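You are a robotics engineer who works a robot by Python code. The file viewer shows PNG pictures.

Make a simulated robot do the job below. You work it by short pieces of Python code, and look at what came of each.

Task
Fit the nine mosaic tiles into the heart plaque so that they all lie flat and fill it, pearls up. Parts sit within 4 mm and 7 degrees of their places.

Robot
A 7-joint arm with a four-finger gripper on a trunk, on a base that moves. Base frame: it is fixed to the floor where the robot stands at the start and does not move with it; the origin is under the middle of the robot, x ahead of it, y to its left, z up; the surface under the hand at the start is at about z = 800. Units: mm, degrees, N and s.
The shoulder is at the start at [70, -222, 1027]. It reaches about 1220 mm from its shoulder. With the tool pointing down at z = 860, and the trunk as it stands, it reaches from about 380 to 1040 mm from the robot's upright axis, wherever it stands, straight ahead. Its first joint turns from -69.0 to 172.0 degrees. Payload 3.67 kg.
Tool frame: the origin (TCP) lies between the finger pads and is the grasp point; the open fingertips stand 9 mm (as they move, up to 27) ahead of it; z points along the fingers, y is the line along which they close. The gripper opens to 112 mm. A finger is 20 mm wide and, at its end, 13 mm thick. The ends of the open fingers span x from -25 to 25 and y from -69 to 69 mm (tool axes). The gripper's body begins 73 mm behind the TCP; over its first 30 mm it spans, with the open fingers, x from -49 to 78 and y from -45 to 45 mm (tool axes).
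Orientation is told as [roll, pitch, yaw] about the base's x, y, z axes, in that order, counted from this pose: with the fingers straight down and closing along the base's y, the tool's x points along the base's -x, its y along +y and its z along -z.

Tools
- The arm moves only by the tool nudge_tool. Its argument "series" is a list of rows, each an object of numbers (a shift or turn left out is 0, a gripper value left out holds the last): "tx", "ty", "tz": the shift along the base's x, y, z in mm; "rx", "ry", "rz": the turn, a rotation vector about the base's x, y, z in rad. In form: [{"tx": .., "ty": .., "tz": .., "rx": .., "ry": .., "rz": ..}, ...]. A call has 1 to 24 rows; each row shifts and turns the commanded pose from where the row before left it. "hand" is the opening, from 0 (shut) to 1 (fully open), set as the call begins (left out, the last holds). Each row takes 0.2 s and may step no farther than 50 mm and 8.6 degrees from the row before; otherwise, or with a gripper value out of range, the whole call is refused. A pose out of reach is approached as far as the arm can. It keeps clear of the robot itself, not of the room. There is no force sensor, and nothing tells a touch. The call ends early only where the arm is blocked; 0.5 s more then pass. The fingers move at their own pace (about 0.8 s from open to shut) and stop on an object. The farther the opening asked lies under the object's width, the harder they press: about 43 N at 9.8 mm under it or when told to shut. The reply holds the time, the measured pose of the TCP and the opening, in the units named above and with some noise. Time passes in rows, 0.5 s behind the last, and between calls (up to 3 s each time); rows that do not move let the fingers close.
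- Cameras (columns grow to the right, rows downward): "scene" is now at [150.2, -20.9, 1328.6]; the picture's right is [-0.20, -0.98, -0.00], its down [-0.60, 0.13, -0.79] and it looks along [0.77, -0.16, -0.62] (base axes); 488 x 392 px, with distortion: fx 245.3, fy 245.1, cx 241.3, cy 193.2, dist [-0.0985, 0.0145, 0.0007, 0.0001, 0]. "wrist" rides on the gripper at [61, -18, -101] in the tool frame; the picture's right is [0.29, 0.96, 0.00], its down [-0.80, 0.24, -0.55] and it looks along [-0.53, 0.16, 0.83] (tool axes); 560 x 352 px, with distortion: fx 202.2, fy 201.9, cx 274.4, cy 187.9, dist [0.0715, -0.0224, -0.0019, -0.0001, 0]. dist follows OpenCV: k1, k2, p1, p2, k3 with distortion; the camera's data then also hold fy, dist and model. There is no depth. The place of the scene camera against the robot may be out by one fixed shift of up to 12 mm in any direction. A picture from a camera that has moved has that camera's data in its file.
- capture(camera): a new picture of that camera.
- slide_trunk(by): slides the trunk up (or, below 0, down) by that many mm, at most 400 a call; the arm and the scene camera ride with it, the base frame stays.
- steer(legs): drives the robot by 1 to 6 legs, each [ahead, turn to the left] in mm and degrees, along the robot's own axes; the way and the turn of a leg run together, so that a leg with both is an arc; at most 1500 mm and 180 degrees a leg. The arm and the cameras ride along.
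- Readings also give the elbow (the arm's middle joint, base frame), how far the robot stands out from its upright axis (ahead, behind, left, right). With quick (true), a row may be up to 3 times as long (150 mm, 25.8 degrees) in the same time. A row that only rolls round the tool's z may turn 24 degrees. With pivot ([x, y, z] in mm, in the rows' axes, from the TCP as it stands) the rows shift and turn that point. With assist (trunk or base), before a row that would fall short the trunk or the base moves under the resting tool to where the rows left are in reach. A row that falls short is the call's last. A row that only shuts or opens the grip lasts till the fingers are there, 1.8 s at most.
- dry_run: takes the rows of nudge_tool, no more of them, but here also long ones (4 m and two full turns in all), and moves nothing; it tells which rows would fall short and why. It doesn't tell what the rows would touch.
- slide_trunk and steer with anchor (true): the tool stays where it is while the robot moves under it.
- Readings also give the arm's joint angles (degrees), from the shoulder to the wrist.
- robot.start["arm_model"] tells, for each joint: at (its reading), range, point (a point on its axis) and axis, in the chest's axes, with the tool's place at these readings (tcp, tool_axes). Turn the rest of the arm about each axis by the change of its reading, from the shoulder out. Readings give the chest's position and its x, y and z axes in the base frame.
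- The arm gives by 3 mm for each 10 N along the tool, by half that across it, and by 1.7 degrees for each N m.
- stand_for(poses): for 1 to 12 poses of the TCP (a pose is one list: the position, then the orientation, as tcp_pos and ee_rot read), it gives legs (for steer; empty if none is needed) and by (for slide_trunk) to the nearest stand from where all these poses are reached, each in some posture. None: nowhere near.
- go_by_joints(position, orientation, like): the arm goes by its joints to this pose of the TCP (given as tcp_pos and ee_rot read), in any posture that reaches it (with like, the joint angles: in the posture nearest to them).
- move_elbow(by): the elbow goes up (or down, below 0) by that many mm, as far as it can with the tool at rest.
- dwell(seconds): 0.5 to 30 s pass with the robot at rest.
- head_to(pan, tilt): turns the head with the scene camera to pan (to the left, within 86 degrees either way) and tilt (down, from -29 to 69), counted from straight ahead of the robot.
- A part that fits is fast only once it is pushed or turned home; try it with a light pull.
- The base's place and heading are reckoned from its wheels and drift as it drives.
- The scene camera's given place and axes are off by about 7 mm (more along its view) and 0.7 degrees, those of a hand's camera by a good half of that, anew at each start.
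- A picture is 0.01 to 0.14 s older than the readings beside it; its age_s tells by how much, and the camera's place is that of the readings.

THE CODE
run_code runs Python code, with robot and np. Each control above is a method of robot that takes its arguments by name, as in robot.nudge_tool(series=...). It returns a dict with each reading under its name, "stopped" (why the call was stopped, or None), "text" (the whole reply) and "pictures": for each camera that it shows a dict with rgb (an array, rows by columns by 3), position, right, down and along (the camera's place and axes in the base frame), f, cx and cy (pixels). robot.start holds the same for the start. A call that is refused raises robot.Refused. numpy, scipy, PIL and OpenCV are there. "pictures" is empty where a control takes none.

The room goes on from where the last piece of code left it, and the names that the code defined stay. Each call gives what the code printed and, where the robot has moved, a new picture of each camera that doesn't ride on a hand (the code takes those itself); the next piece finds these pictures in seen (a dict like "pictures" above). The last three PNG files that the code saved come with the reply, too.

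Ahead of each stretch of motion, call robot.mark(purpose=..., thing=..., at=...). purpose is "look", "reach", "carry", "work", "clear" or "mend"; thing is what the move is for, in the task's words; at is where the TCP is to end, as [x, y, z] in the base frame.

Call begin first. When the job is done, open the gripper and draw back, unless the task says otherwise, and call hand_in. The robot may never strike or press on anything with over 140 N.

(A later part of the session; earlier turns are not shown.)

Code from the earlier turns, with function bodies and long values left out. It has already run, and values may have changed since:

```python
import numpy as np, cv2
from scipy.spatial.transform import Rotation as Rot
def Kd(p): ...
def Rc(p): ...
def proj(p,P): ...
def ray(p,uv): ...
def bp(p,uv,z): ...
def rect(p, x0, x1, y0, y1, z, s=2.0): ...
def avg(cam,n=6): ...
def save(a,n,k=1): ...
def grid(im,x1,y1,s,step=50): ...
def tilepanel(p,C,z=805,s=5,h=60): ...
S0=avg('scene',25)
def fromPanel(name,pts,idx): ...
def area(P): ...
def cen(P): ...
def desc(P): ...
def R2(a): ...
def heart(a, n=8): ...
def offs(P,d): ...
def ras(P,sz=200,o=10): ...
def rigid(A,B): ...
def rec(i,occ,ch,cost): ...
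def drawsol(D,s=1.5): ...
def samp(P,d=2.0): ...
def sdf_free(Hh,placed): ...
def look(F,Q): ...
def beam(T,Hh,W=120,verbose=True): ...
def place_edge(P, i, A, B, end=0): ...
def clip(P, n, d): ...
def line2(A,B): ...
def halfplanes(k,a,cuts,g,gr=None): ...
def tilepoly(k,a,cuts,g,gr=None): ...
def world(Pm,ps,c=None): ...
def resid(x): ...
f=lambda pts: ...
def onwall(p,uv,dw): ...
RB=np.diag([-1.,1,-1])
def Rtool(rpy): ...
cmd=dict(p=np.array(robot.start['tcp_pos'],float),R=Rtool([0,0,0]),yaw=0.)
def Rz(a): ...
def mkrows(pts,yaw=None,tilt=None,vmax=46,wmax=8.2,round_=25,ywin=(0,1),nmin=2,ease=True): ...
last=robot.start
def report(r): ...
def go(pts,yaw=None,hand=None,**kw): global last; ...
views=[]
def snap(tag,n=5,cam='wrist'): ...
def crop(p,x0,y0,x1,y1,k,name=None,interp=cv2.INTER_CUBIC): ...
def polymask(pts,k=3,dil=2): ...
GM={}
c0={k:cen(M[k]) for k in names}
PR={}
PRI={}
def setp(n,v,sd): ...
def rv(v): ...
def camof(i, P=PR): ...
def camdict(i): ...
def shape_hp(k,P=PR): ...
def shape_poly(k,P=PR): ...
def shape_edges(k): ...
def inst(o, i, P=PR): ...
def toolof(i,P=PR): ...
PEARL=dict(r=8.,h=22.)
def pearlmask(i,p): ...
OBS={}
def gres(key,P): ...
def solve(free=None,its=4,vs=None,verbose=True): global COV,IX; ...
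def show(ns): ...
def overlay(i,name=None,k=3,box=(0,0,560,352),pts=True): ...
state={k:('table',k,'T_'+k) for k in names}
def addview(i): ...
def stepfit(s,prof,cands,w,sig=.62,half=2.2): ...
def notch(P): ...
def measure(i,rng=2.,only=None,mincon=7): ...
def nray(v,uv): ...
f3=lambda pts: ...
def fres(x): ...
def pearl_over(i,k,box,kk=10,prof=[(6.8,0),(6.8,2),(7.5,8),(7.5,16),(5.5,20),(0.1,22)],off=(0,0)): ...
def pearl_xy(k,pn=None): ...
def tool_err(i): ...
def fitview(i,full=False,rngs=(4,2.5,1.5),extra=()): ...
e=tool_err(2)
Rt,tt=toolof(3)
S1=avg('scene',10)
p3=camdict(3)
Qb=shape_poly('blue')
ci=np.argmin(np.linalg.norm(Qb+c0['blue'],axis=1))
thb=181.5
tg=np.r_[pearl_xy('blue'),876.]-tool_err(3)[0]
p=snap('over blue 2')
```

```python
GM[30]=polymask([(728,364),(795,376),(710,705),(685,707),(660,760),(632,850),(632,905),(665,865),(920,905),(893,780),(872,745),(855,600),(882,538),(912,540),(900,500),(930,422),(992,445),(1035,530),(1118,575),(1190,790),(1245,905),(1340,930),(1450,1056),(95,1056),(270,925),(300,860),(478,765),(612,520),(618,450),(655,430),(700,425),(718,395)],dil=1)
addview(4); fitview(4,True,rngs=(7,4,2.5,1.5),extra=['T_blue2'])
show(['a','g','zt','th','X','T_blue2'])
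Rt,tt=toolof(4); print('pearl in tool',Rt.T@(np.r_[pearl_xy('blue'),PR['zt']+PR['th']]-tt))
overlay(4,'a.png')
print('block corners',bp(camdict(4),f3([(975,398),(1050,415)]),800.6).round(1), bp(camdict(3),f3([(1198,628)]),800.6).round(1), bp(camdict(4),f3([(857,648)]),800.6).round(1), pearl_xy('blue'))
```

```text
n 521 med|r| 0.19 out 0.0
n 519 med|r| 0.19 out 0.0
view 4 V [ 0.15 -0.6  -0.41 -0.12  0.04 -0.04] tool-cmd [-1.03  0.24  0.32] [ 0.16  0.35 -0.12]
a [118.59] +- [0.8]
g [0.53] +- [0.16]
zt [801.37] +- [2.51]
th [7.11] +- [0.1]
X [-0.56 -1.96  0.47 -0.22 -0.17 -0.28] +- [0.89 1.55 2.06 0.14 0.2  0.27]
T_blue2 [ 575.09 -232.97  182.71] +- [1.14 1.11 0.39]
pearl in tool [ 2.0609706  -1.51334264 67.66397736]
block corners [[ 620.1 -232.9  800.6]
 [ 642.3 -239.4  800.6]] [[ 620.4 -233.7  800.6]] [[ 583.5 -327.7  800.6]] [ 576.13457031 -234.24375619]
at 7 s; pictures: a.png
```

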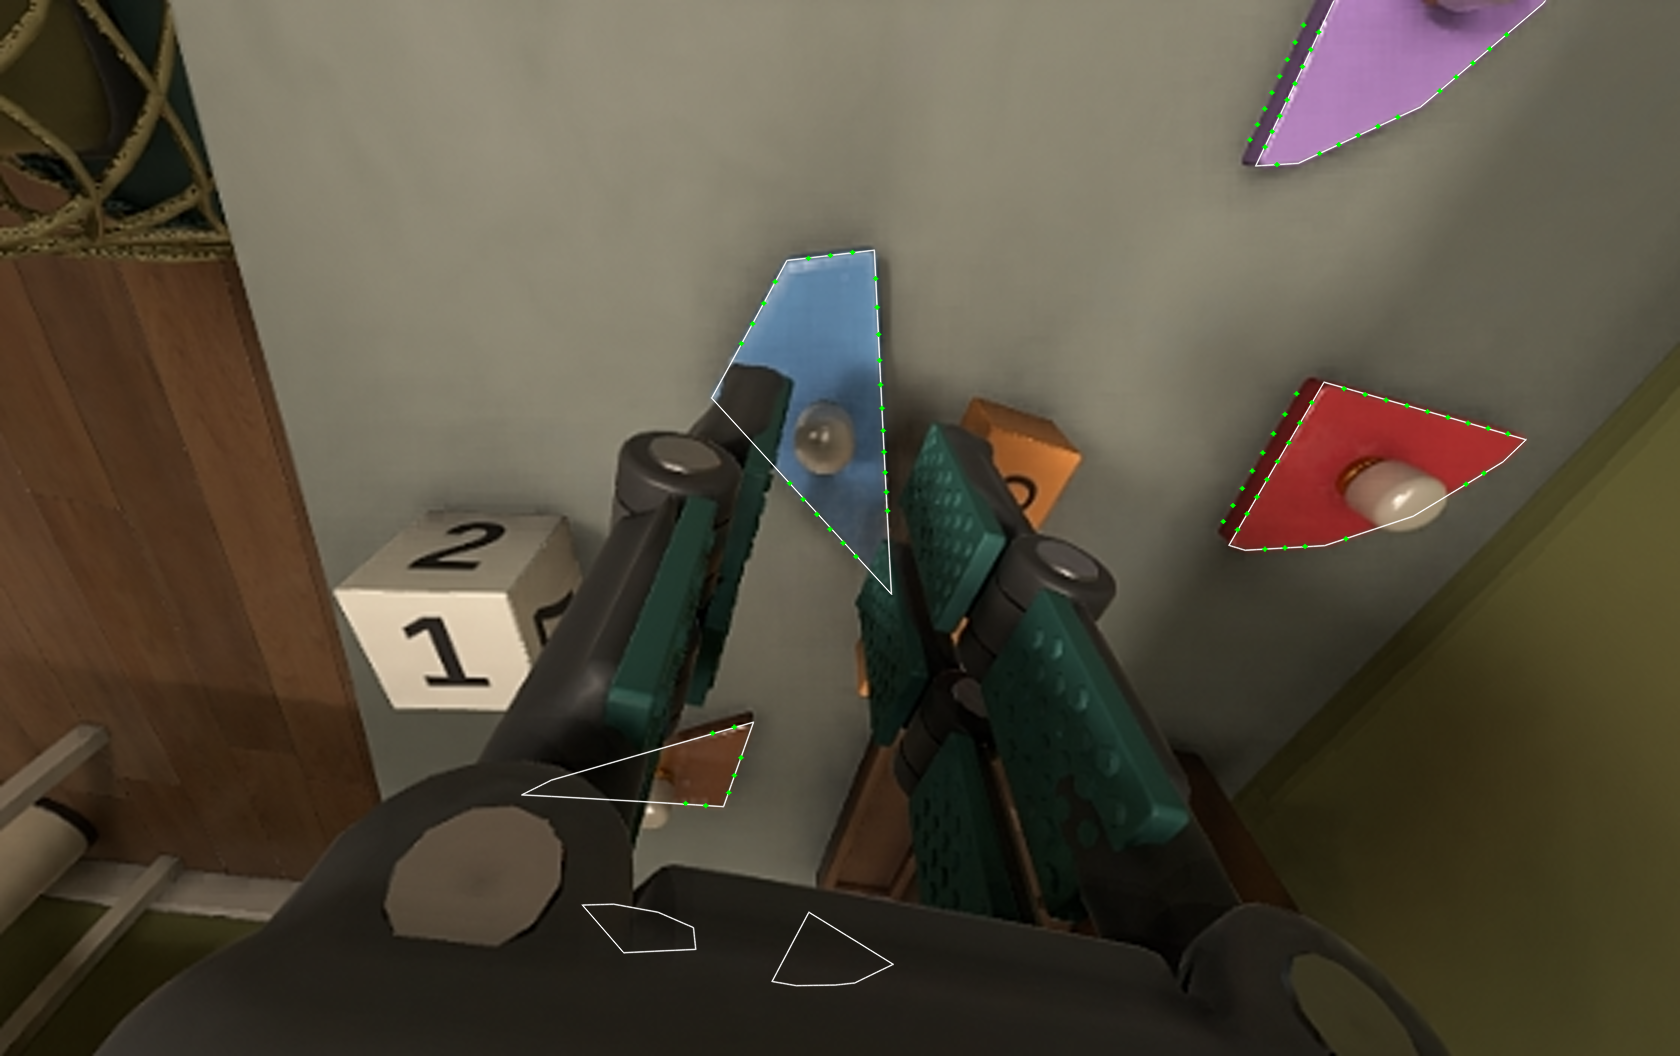

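```python
GH=28.3
def grasp_target(k,i):
    Rt,tt=toolof(i); ax=Rt[:,2]
    want=np.r_[pearl_xy(k),PR['zt'][0]+PR['th'][0]]+np.array([0,0,12.])-ax*(GH-12)
    return cmd['p']+want-tt
def pearl_in_tool(k,i):
    Rt,tt=toolof(i); return (Rt.T@(np.r_[pearl_xy(k),PR['zt']+PR['th']]-tt)).round(2)
tg=grasp_target('blue',4)
go([tg+[0,0,22],tg],vmax=20)
p=snap('at blue 2'); addview(5); fitview(5,True); print(pearl_in_tool('blue',5))
overlay(5,'a.png');
```

```text
2 rows t 8.0 stop None tcp [577.7, -233.7, 835.8] cmd [ 577.3 -234.5  836.5] rot [-0.2, 0.1, -110.1] -110.0 open 29.5 elbow [339.3, -152.8, 1467.0] j [152.5, -8.3, -6.7, 127.4, 23.3, -27.8, 87.1] chest [0.9, -1.5, 1026.6]
at blue 2 5 cam in tool [  60.7  -18.6 -102.1] age 0.03 sd [0. 0. 0.]
n 610 med|r| 0.19 out 0.0
n 610 med|r| 0.19 out 0.0
view 5 V [-0.67 -0.09 -1.48 -0.07  0.13  0.1 ] tool-cmd [-0.97  0.67 -1.02] [ 0.17  0.23 -0.08]
[-0.16  0.17 26.38]
at 8 s; pictures: scene, a.png
```

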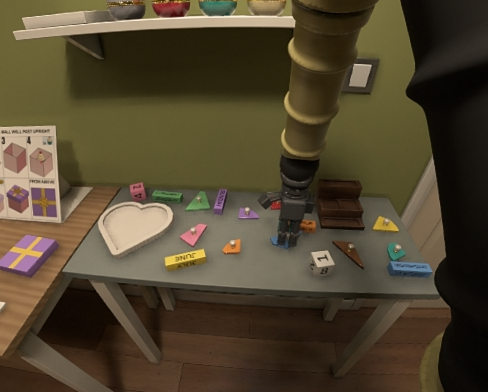

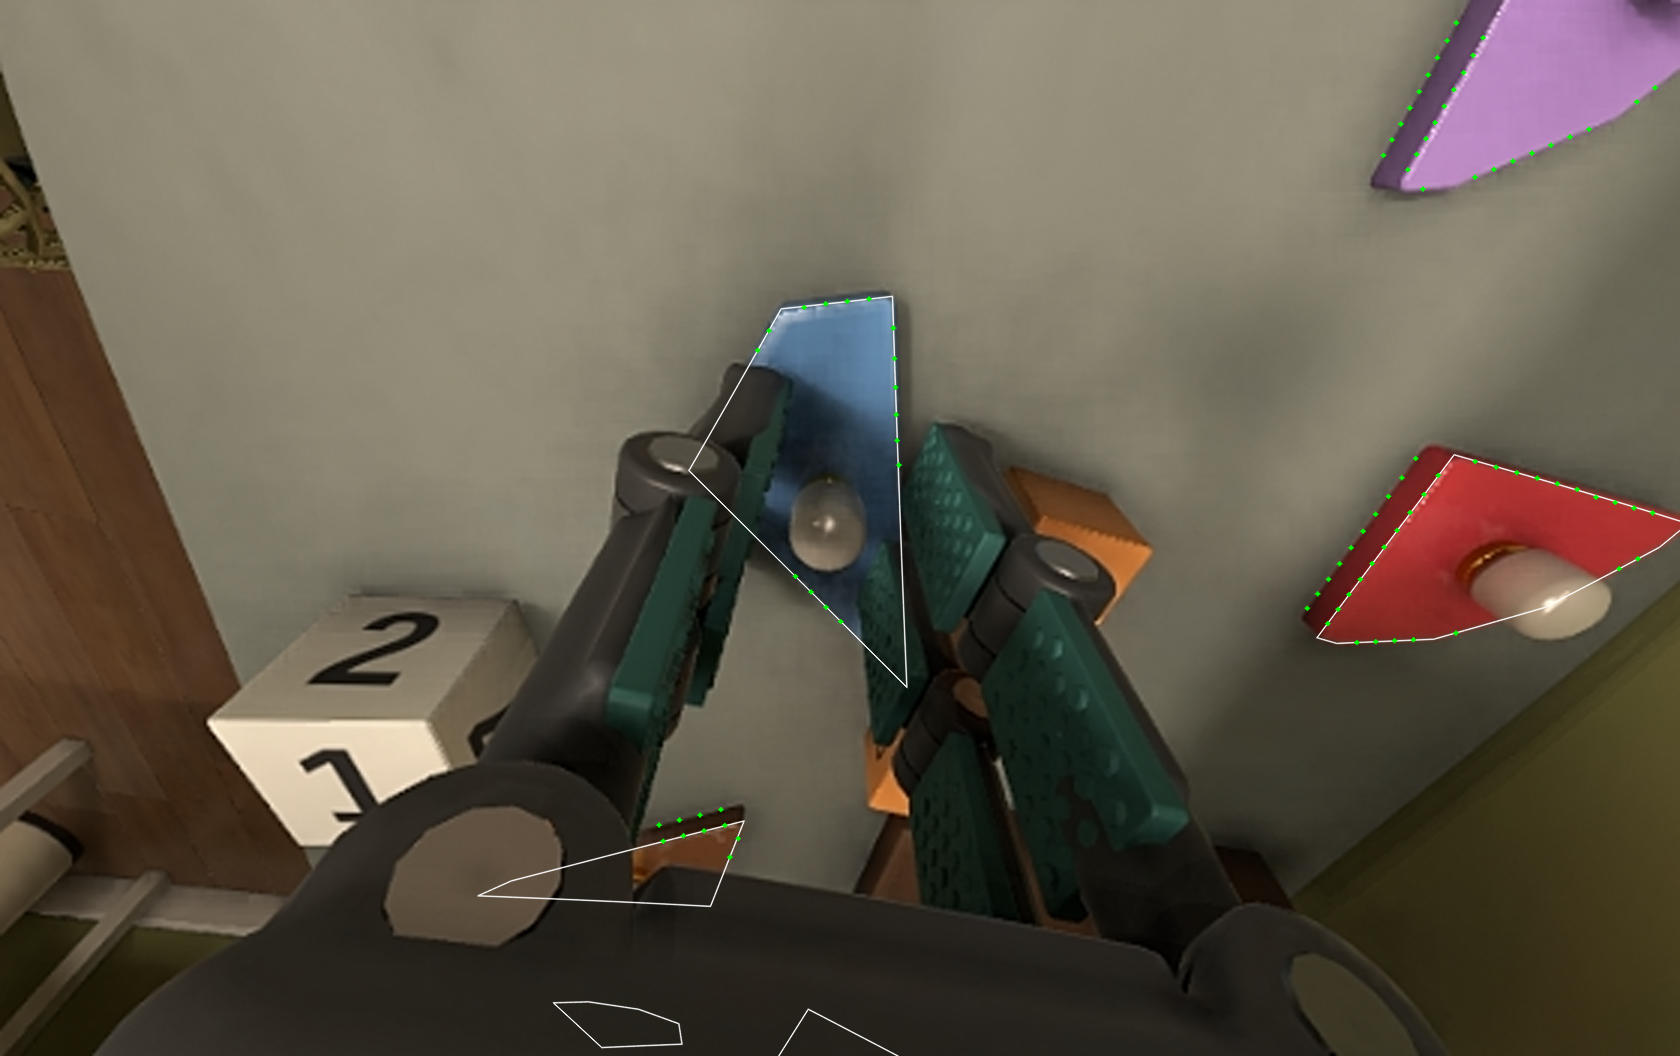

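```python
def grip(h,n=1):
    global last
    last=robot.nudge_tool(series=[dict(tx=0,ty=0,tz=0)]*n,hand=h); report(last); return last
grip(0.03)
p=snap('blue closed'); save(p['rgb'],'a.png',3)
```

```text
t 8.7 stop None tcp [578.5, -234.8, 835.9] cmd [ 577.3 -234.5  836.5] rot [-0.2, 0.1, -110.1] -110.0 open 11.6 elbow [337.3, -146.7, 1464.6] j [152.6, -8.4, -6.7, 127.4, 23.3, -27.9, 87.1] chest [1.0, -1.5, 1026.6]
blue closed 6 cam in tool [  63.4  -19.4 -101.5] age 0.05 sd [0. 0. 0.]
at 9 s; pictures: scene, a.png
```

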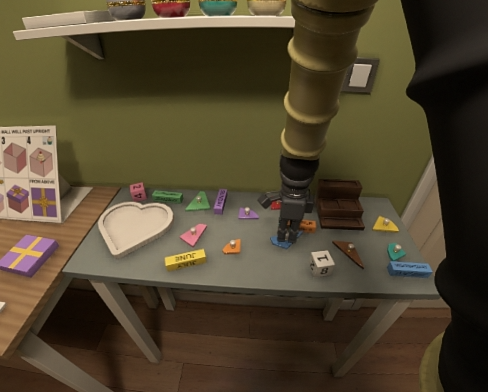

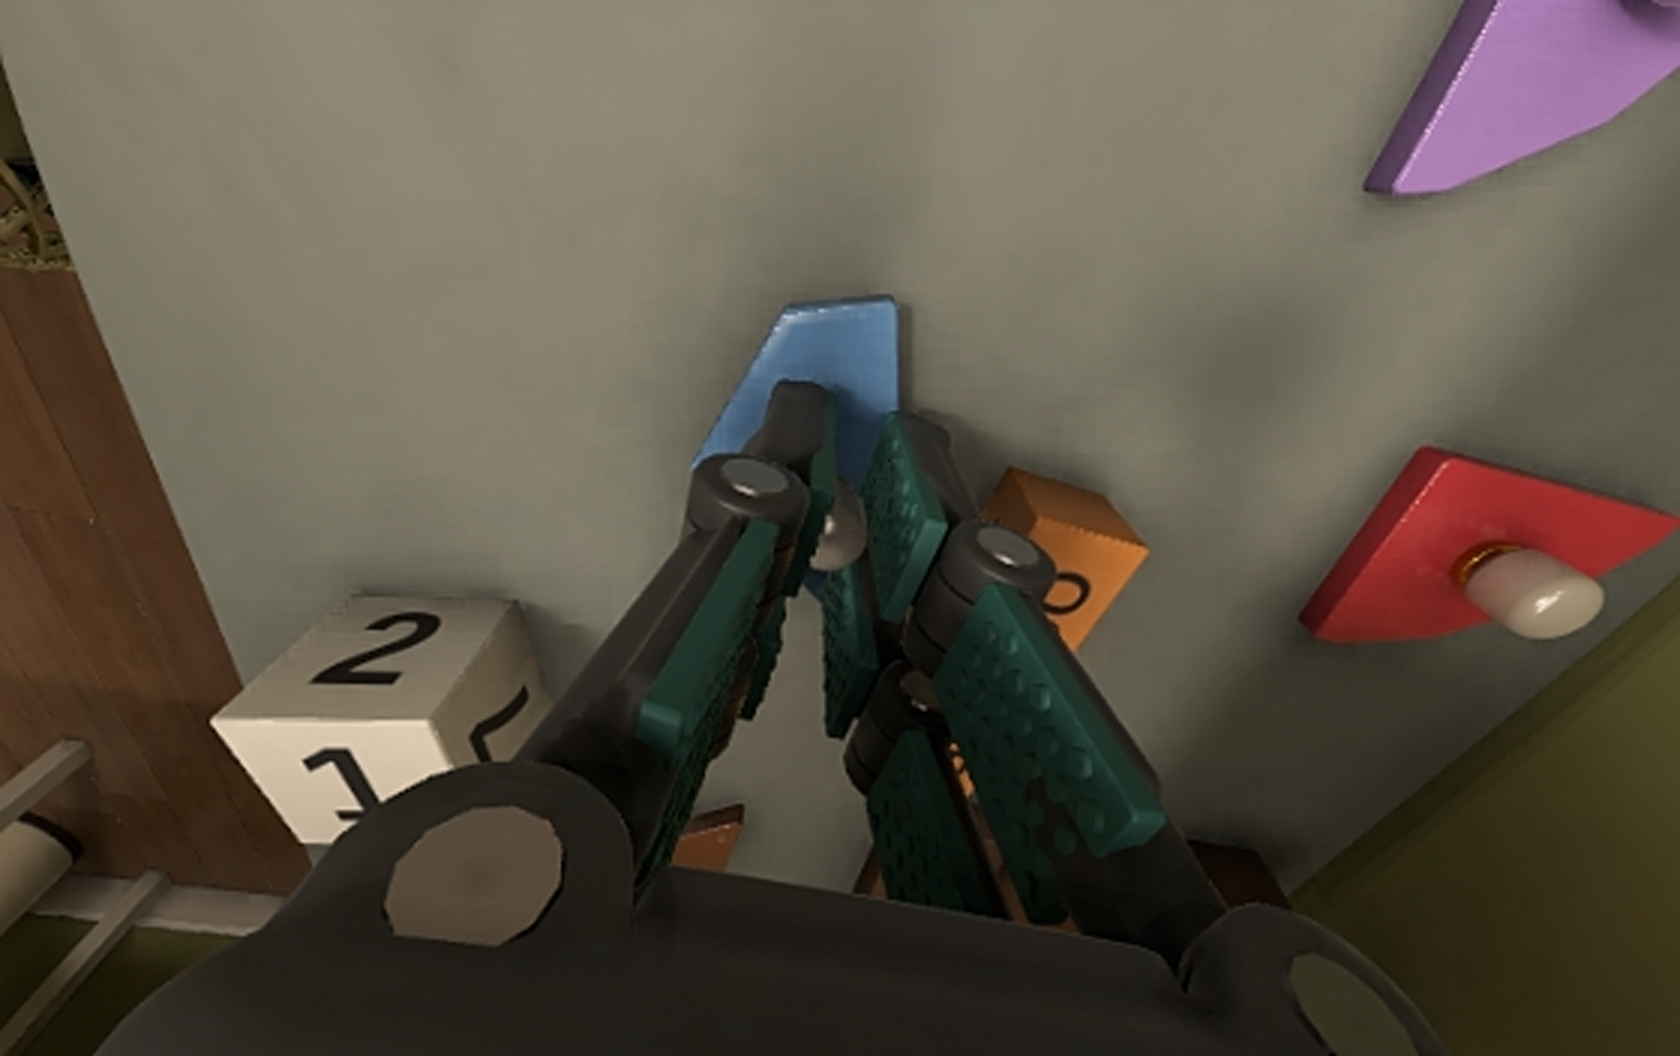

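```python
GM[12]=polymask([(776,378),(836,388),(836,480),(862,490),(890,410),(950,425),(978,515),(1058,560),(1160,780),(1245,905),(1340,930),(1450,1056),(95,1056),(270,925),(300,860),(520,758),(684,530),(690,470),(720,450),(745,450),(765,415)],dil=1)
def make_held(k,i):
    # the tile as it lies at view i (fingers shut) -> pose in the hand
    old=state[k]; pn='G_'+k; setp(pn,PR[old[2]],np.array([1.,1.,2.])); 
    views[i]['objs']=[o for o in views[i]['objs'] if o[1]!=k]+[('table',k,pn)]
    for rng in (3,2,1.5): measure(i,rng); solve([f'V{i}',pn],its=3,vs=[i],verbose=False)
    R,t,_,_=inst(('table',k,pn),i); Rt,tt=toolof(i); Rt=Rt@RB; Rr=Rt.T@R; yw=np.degrees(np.arctan2(Rr[1,0],Rr[0,0])); tl=np.degrees(Rot.from_matrix(Rr@Rz(-yw)).as_rotvec())
    setp('H_'+k,np.r_[Rt.T@(t-tt),tl[:2],yw],np.array([.4,.4,.25,.4,.4,1.])); state[k]=('held',k,'H_'+k)
    x=PR['H_'+k]; print('moved by',(PR[pn]-PR[old[2]]).round(2),'held',x.round(2),'pearl',(x[:2]+R2(x[5])@cen(shape_poly(k))).round(2),'n',len(OBS.get((i,('table',k,pn)),[[]])[0]))
addview(6); make_held('blue',6); print(tool_err(6))
def ideal(k,bias=(0,0)):
    h=PR['hp']; return np.r_[h[:2]+R2(h[2])@(c0[k]+np.array(bias)),h[2]]
def place_tool(k,ps,ztop):
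    # tool position and yaw that put the held tile at pose ps with its top at ztop
    x=PR['H_'+k]; yaw=ps[2]-x[5]; yaw=(yaw+150)%360-150
    return np.r_[ps[:2],ztop]-Rz(yaw)@x[:3],yaw
pt,yw=place_tool('blue',ideal('blue'),PR['zr'][0]); print(pt,yw)
robot.mark(purpose='carry',thing='blue mosaic tile',at=[float(v) for v in pt])
p0=cmd['p'].copy()
go([p0+[0,0,75],(640,110,935)],yaw=-15,ywin=(.1,1),round_=45)
p=snap('carry blue'); save(p['rgb'],'a.png',3)
```

```text
moved by [ 0.44  0.11 -1.37] held [-1.100e-01 -1.210e+00 -2.691e+01  2.000e-01  5.000e-02 -6.846e+01] pearl [0.67 0.19] n 14
(array([-0.41099851,  1.30542772, -0.50319961]), array([ 0.01711822,  0.20317089, -0.13704653]))
[662.81369721 228.58305174 848.830684  ] 7.1127983222204705
15 rows t 12.1 stop None tcp [641.0, 110.8, 935.4] cmd [640. 110. 935.] rot [0.0, 0.1, -15.3] -15.0 open 11.6 elbow [333.2, -101.9, 1459.3] j [152.2, -11.3, 29.6, 104.0, -6.4, -46.7, 50.8] chest [1.1, -1.3, 1027.3]
carry blue 7 cam in tool [  62.5  -17.6 -101.4] age 0.032 sd [0. 0. 0.]
at 12 s; pictures: scene, a.png
```

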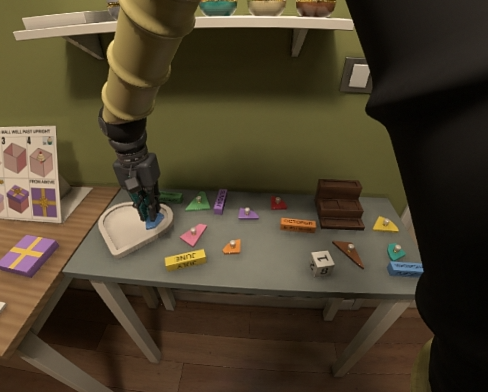

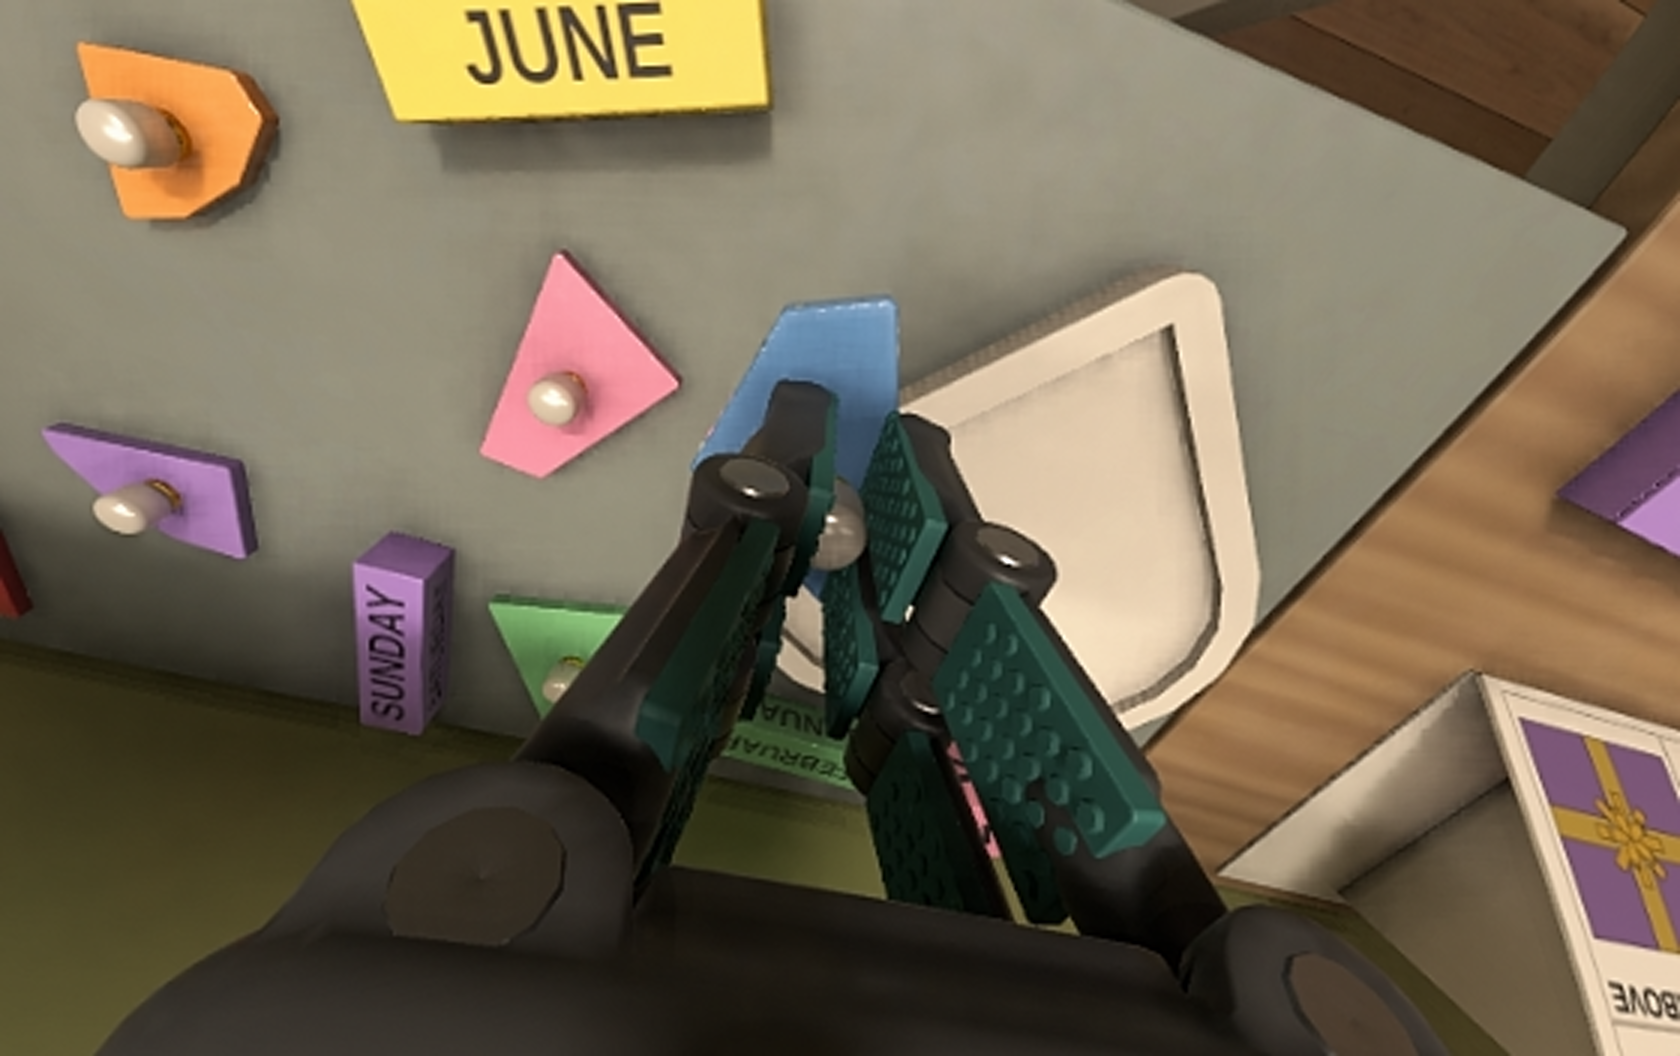

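```python
addview(7); fitview(7,True,extra=['hp','zr'])
show(['a','g','zt','th','X','hp','zr','zf','wi','wo','H_blue'])
pt,yw=place_tool('blue',ideal('blue'),PR['zr'][0]+PR['th'][0]+10); e=tool_err(7); print(pt,yw)
go([pt-e[0]+[-2,-8,22],pt-e[0]],yaw=yw-e[1][2],vmax=35,ywin=(0,.8))
p=snap('over blue place'); addview(8); fitview(8,True)
show(['a','g','zt','th','X','hp','zr','zf','wi','wo','H_blue'])
overlay(7,'a.png'); overlay(8,'b.png');
```

```text
n 839 med|r| 0.2 out 0.0
n 837 med|r| 0.2 out 0.0
view 7 V [0.   0.32 0.02 0.08 0.03 0.04] tool-cmd [-0.49  1.84  0.75] [-0.08  0.16 -0.21]
a [118.19] +- [0.67]
g [0.55] +- [0.14]
zt [801.99] +- [1.63]
th [7.08] +- [0.07]
X [-0.87 -2.16  1.24 -0.22 -0.15 -0.31] +- [0.44 0.85 1.39 0.11 0.13 0.17]
hp [618.92 222.56 -61.35] +- [1.28 1.12 0.2 ]
zr [821.97] +- [1.66]
zf [812.] +- [5.]
wi [0.4] +- [0.42]
wo [14.69] +- [0.42]
H_blue [-2.000e-02 -1.120e+00 -2.690e+01  1.900e-01  5.000e-02 -6.798e+01] +- [0.35 0.35 0.25 0.4  0.4  0.56]
[662.80440579 227.14311063 865.95273577] 6.628056582711423
6 rows t 13.8 stop None tcp [662.2, 226.0, 866.3] cmd [663.3 225.3 865.2] rot [0.0, 0.0, 6.7] 6.8 open 11.6 elbow [416.2, -68.6, 1381.7] j [138.8, -14.6, 38.6, 92.5, -20.7, -48.4, 45.9] chest [0.9, -0.9, 1026.5]
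over blue place 8 cam in tool [  62.1  -17.7 -100.5] age 0.023 sd [0. 0. 0.]
n 960 med|r| 0.22 out 0.0
n 965 med|r| 0.22 out 0.0
view 8 V [-0.29  0.69  0.36 -0.08  0.01 -0.03] tool-cmd [-2.4   0.98  0.86] [-0.22 -0.01 -0.34]
a [117.84] +- [0.56]
g [0.49] +- [0.12]
zt [802.11] +- [1.4]
th [7.08] +- [0.07]
X [-0.69 -2.14  1.28 -0.23 -0.22 -0.28] +- [0.39 0.77 1.19 0.1  0.11 0.14]
hp [619.48 221.89 -61.36] +- [0.96 0.81 0.16]
zr [821.94] +- [1.4]
zf [811.08] +- [1.43]
wi [0.51] +- [0.36]
wo [14.81] +- [0.36]
H_blue [ 3.000e-02 -1.090e+00 -2.690e+01  1.900e-01  6.000e-02 -6.819e+01] +- [0.34 0.35 0.25 0.4  0.4  0.43]
at 14 s; pictures: scene, a.png, b.png
```

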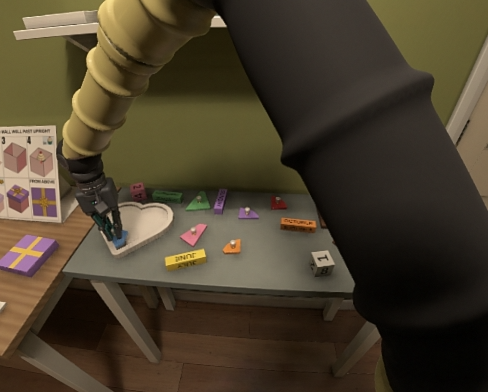

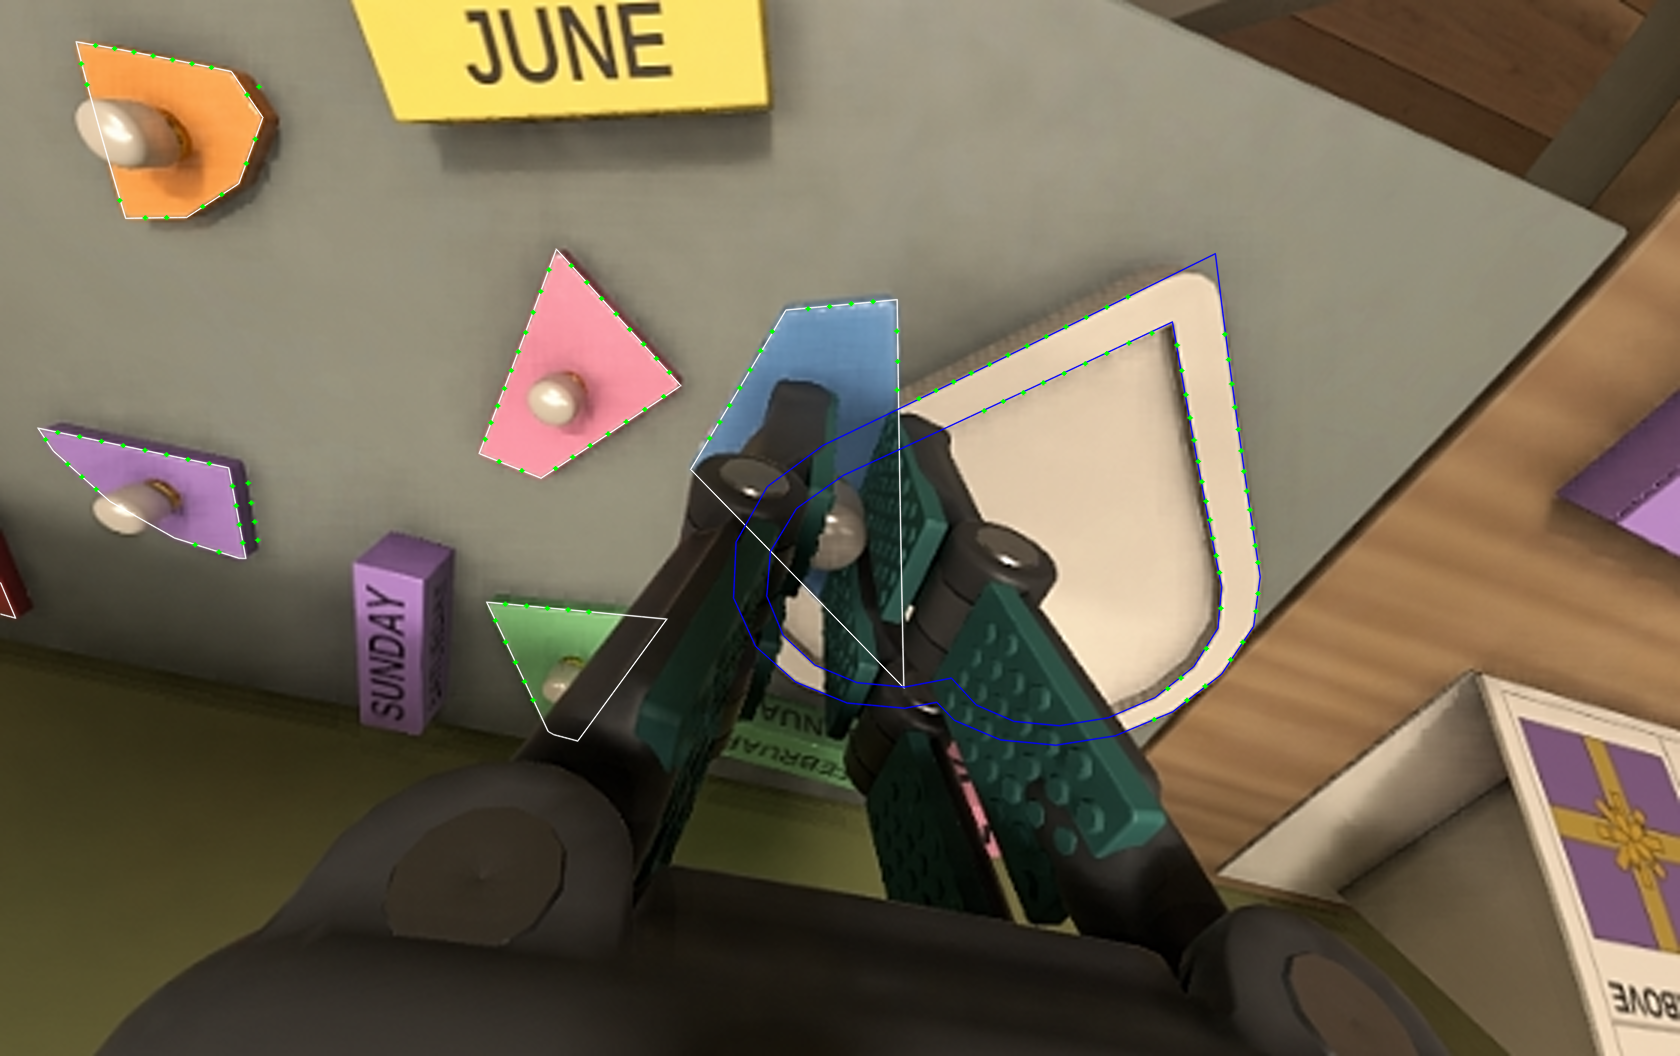

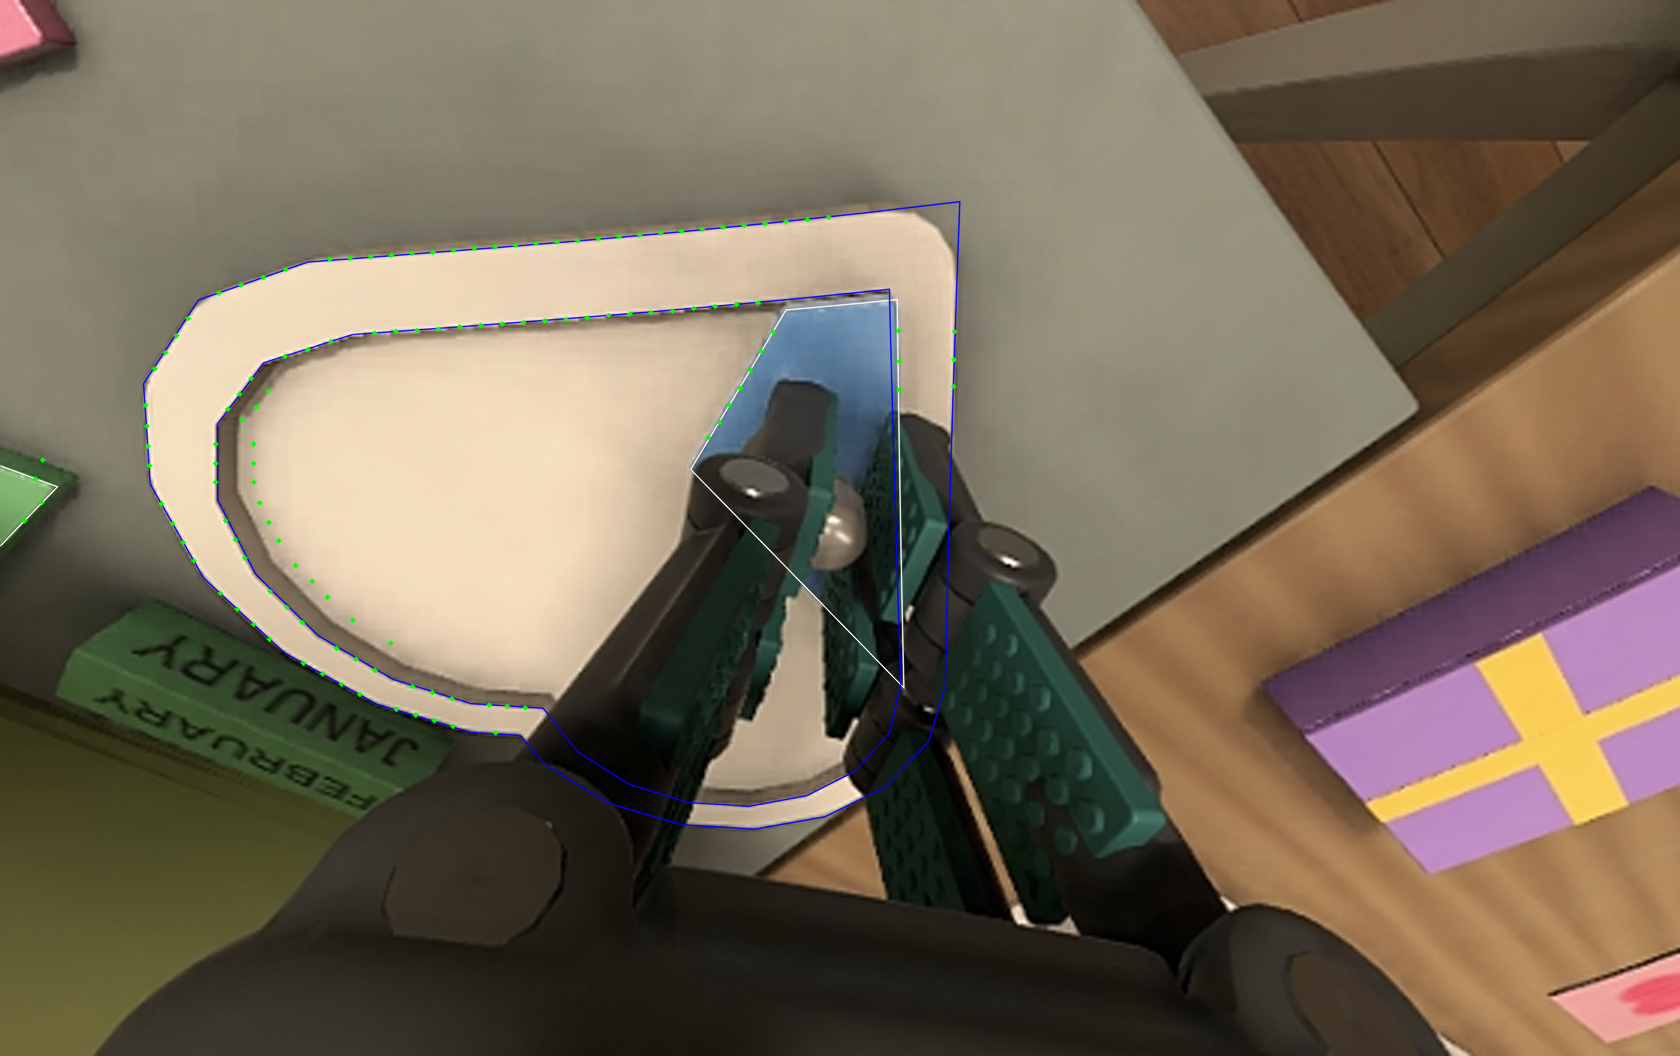

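```python
PR['zf'][0]=PR['zr'][0]-6.; PRI['zf']=(PR['zf'].copy(),np.array([5.]))
for it in range(2):
    for i in (0,1,7,8): measure(i,1.5)
    solve(its=2)
show(['a','g','zt','th','hp','zr','zf','wi','wo','H_blue']); print('depth',PR['zr']-PR['zf'])
def held_pose(k,i):
    R,t,_,_=inst(('held',k,'H_'+k),i); yw=np.degrees(np.arctan2(R[1,0],R[0,0])); tl=np.degrees(Rot.from_matrix(R@Rz(-yw)).as_rotvec())
    return np.r_[t[:2],yw],t[2],tl[:2]
def to_heart(ps,k):
    h=PR['hp']; return np.r_[R2(-h[2])@(ps[:2]-h[:2])-c0[k],(ps[2]-h[2]+180)%360-180]
ps,z,tl=held_pose('blue',8); print('offset in heart frame',to_heart(ps,'blue').round(2),'bottom over rim',z-PR['th']-PR['zr'],tl)
overlay(8,'a.png',6,(40,50,340,260));
```

```text
n 964 med|r| 0.21 out 0.0
n 965 med|r| 0.21 out 0.0
a [118.] +- [0.56]
g [0.53] +- [0.12]
zt [801.89] +- [1.4]
th [7.08] +- [0.07]
hp [619.4  221.85 -61.38] +- [0.96 0.81 0.16]
zr [821.77] +- [1.39]
zf [815.29] +- [1.4]
wi [0.36] +- [0.36]
wo [14.68] +- [0.36]
H_blue [ 1.000e-02 -1.060e+00 -2.690e+01  1.900e-01  6.000e-02 -6.795e+01] +- [0.34 0.35 0.25 0.4  0.4  0.42]
depth [6.48037182]
offset in heart frame [-0.95 -2.16 -0.07] bottom over rim [10.41773239] [-0.01533169  0.08009842]
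at 14 s; pictures: a.png
```

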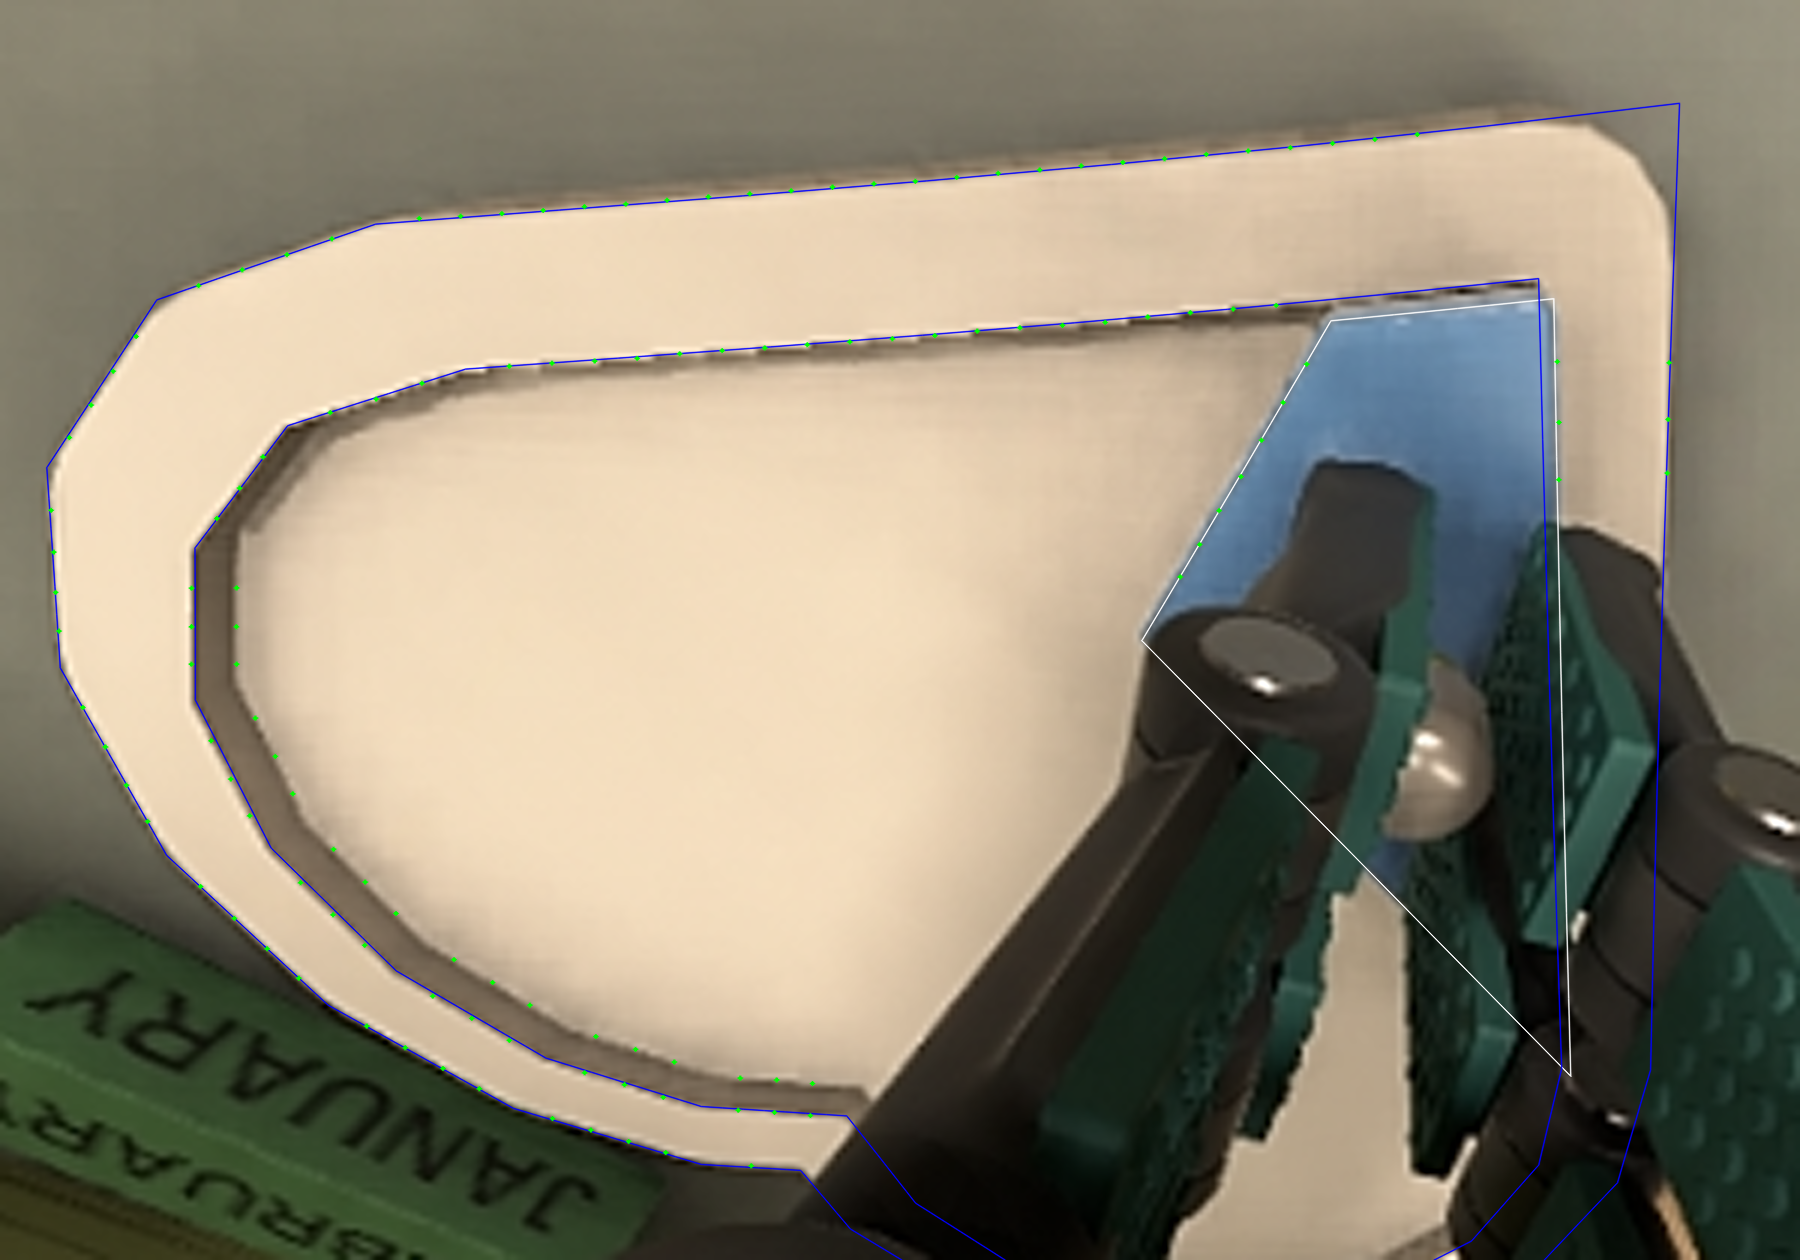

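```python
def corr(k,i,off,hb):
    """commanded pose that puts the held tile at 'off' (heart frame: du,dv,dth) with its bottom hb over the floor"""
    ps,z,tl=held_pose(k,i); want=ideal(k,off[:2]); want[2]+=off[2] if len(off)>2 else 0
    dy=(want[2]-ps[2]+180)%360-180; Rt,tt=toolof(i); arm=np.r_[ps[:2],z]-tt
    newt=np.r_[want[:2],PR['zf'][0]+PR['th'][0]+hb]-Rz(dy)@arm
    return cmd['p']+newt-tt,cmd['yaw']+dy
def steps(pts,yaws=None,hand=None):
    """explicit small rows"""
    global last
    rows=[]; 
    for j,q in enumerate(pts):
        dy=0 if yaws is None else yaws[min(j,len(yaws)-1)]-cmd['yaw']; d=np.array(q,float)-cmd['p']
        rows.append(dict(tx=float(d[0]),ty=float(d[1]),tz=float(d[2]),rz=float(np.radians(dy)))); cmd['p']=np.array(q,float); cmd['yaw']+=dy; cmd['R']=Rz(dy)@cmd['R']
    a=dict(series=rows)
    if hand is not None: a['hand']=hand
    last=robot.nudge_tool(**a); report(last)
    if last['stopped']: print(last['text'])
def check(k,tag,full=False):
    p=snap(tag); i=len(views)-1; addview(i); fitview(i,full,rngs=(3,2,1.5))
    ps,z,tl=held_pose(k,i); print('>> offset',to_heart(ps,k).round(2),'bottom over floor',(z-PR['th']-PR['zf']).round(2),'tilt',tl.round(2)); return i
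tg,yw=corr('blue',8,(.7,.7,0),3.5); print(tg-cmd['p'],yw)
steps([tg+[0,0,9],tg+[0,0,5],tg+[0,0,2],tg],[yw])
i=check('blue','blue in'); overlay(i,'a.png',6,(160,50,380,260));
```

```text
[  3.29562624  -0.0787705  -13.39810421] 6.903027284938425
t 15.1 stop None tcp [666.5, 224.6, 851.6] cmd [666.6 225.2 851.8] rot [-0.1, 0.0, 7.1] 6.9 open 11.6 elbow [428.0, -64.8, 1375.7] j [137.6, -15.1, 38.0, 92.2, -21.0, -47.5, 45.4] chest [1.1, -1.3, 1026.5]
blue in 9 cam in tool [  62.9  -16.6 -102.4] age 0.046 sd [0. 0. 0.]
view 9 V [ 0.42 -0.07 -1.27 -0.12  0.09 -0.13] tool-cmd [-1.76  0.15 -0.2 ] [-0.2   0.03  0.08]
>> offset [1.68 0.86 0.42] bottom over floor [2.34] tilt [-0.02  0.11]
at 15 s; pictures: scene, a.png
```

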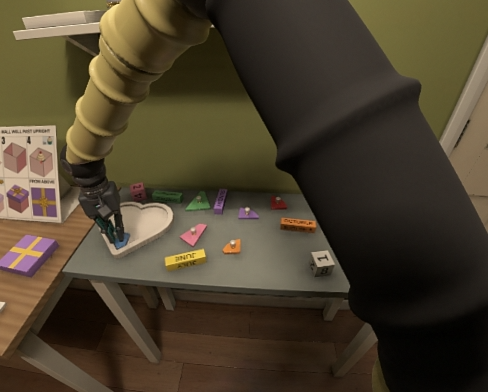

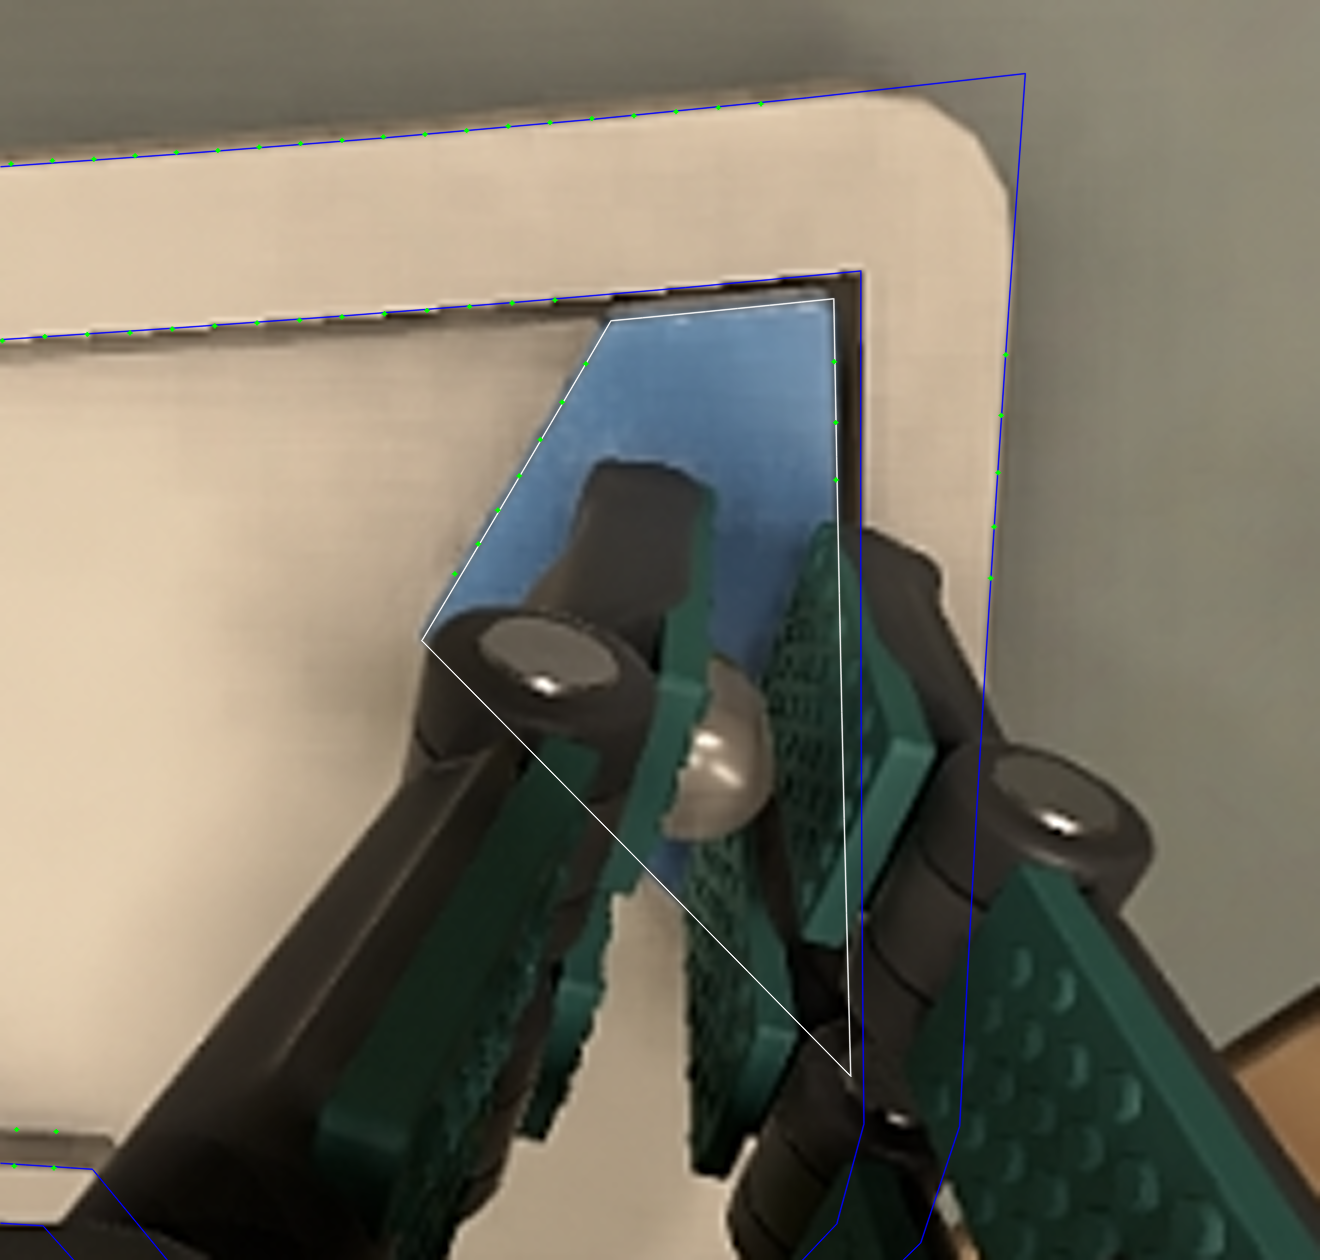

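```python
tg,yw=corr('blue',i,(-.4,-.4,0),0.2); print(tg-cmd['p'],yw)
steps([tg+[0,0,1],tg],[yw])
i=check('blue','blue down'); overlay(i,'a.png',6,(160,50,380,260));
```

```text
[-2.09262852  1.22950365 -2.14218711] 6.485156676732039
t 15.9 stop None tcp [663.6, 227.3, 850.0] cmd [664.5 226.5 849.7] rot [-0.1, 0.1, 6.6] 6.5 open 11.6 elbow [424.2, -63.3, 1374.3] j [137.6, -15.4, 37.9, 92.3, -20.8, -47.3, 45.9] chest [1.1, -1.3, 1026.5]
blue down 10 cam in tool [  61.8  -18.5 -101.8] age 0.049 sd [0. 0. 0.]
view 10 V [-0.08  0.81 -0.72 -0.12  0.12 -0.05] tool-cmd [-1.65  0.76  0.33] [-0.24  0.08  0.05]
>> offset [-0.87 -0.04 -0.04] bottom over floor [0.73] tilt [-0.06  0.16]
at 16 s; pictures: scene, a.png
```

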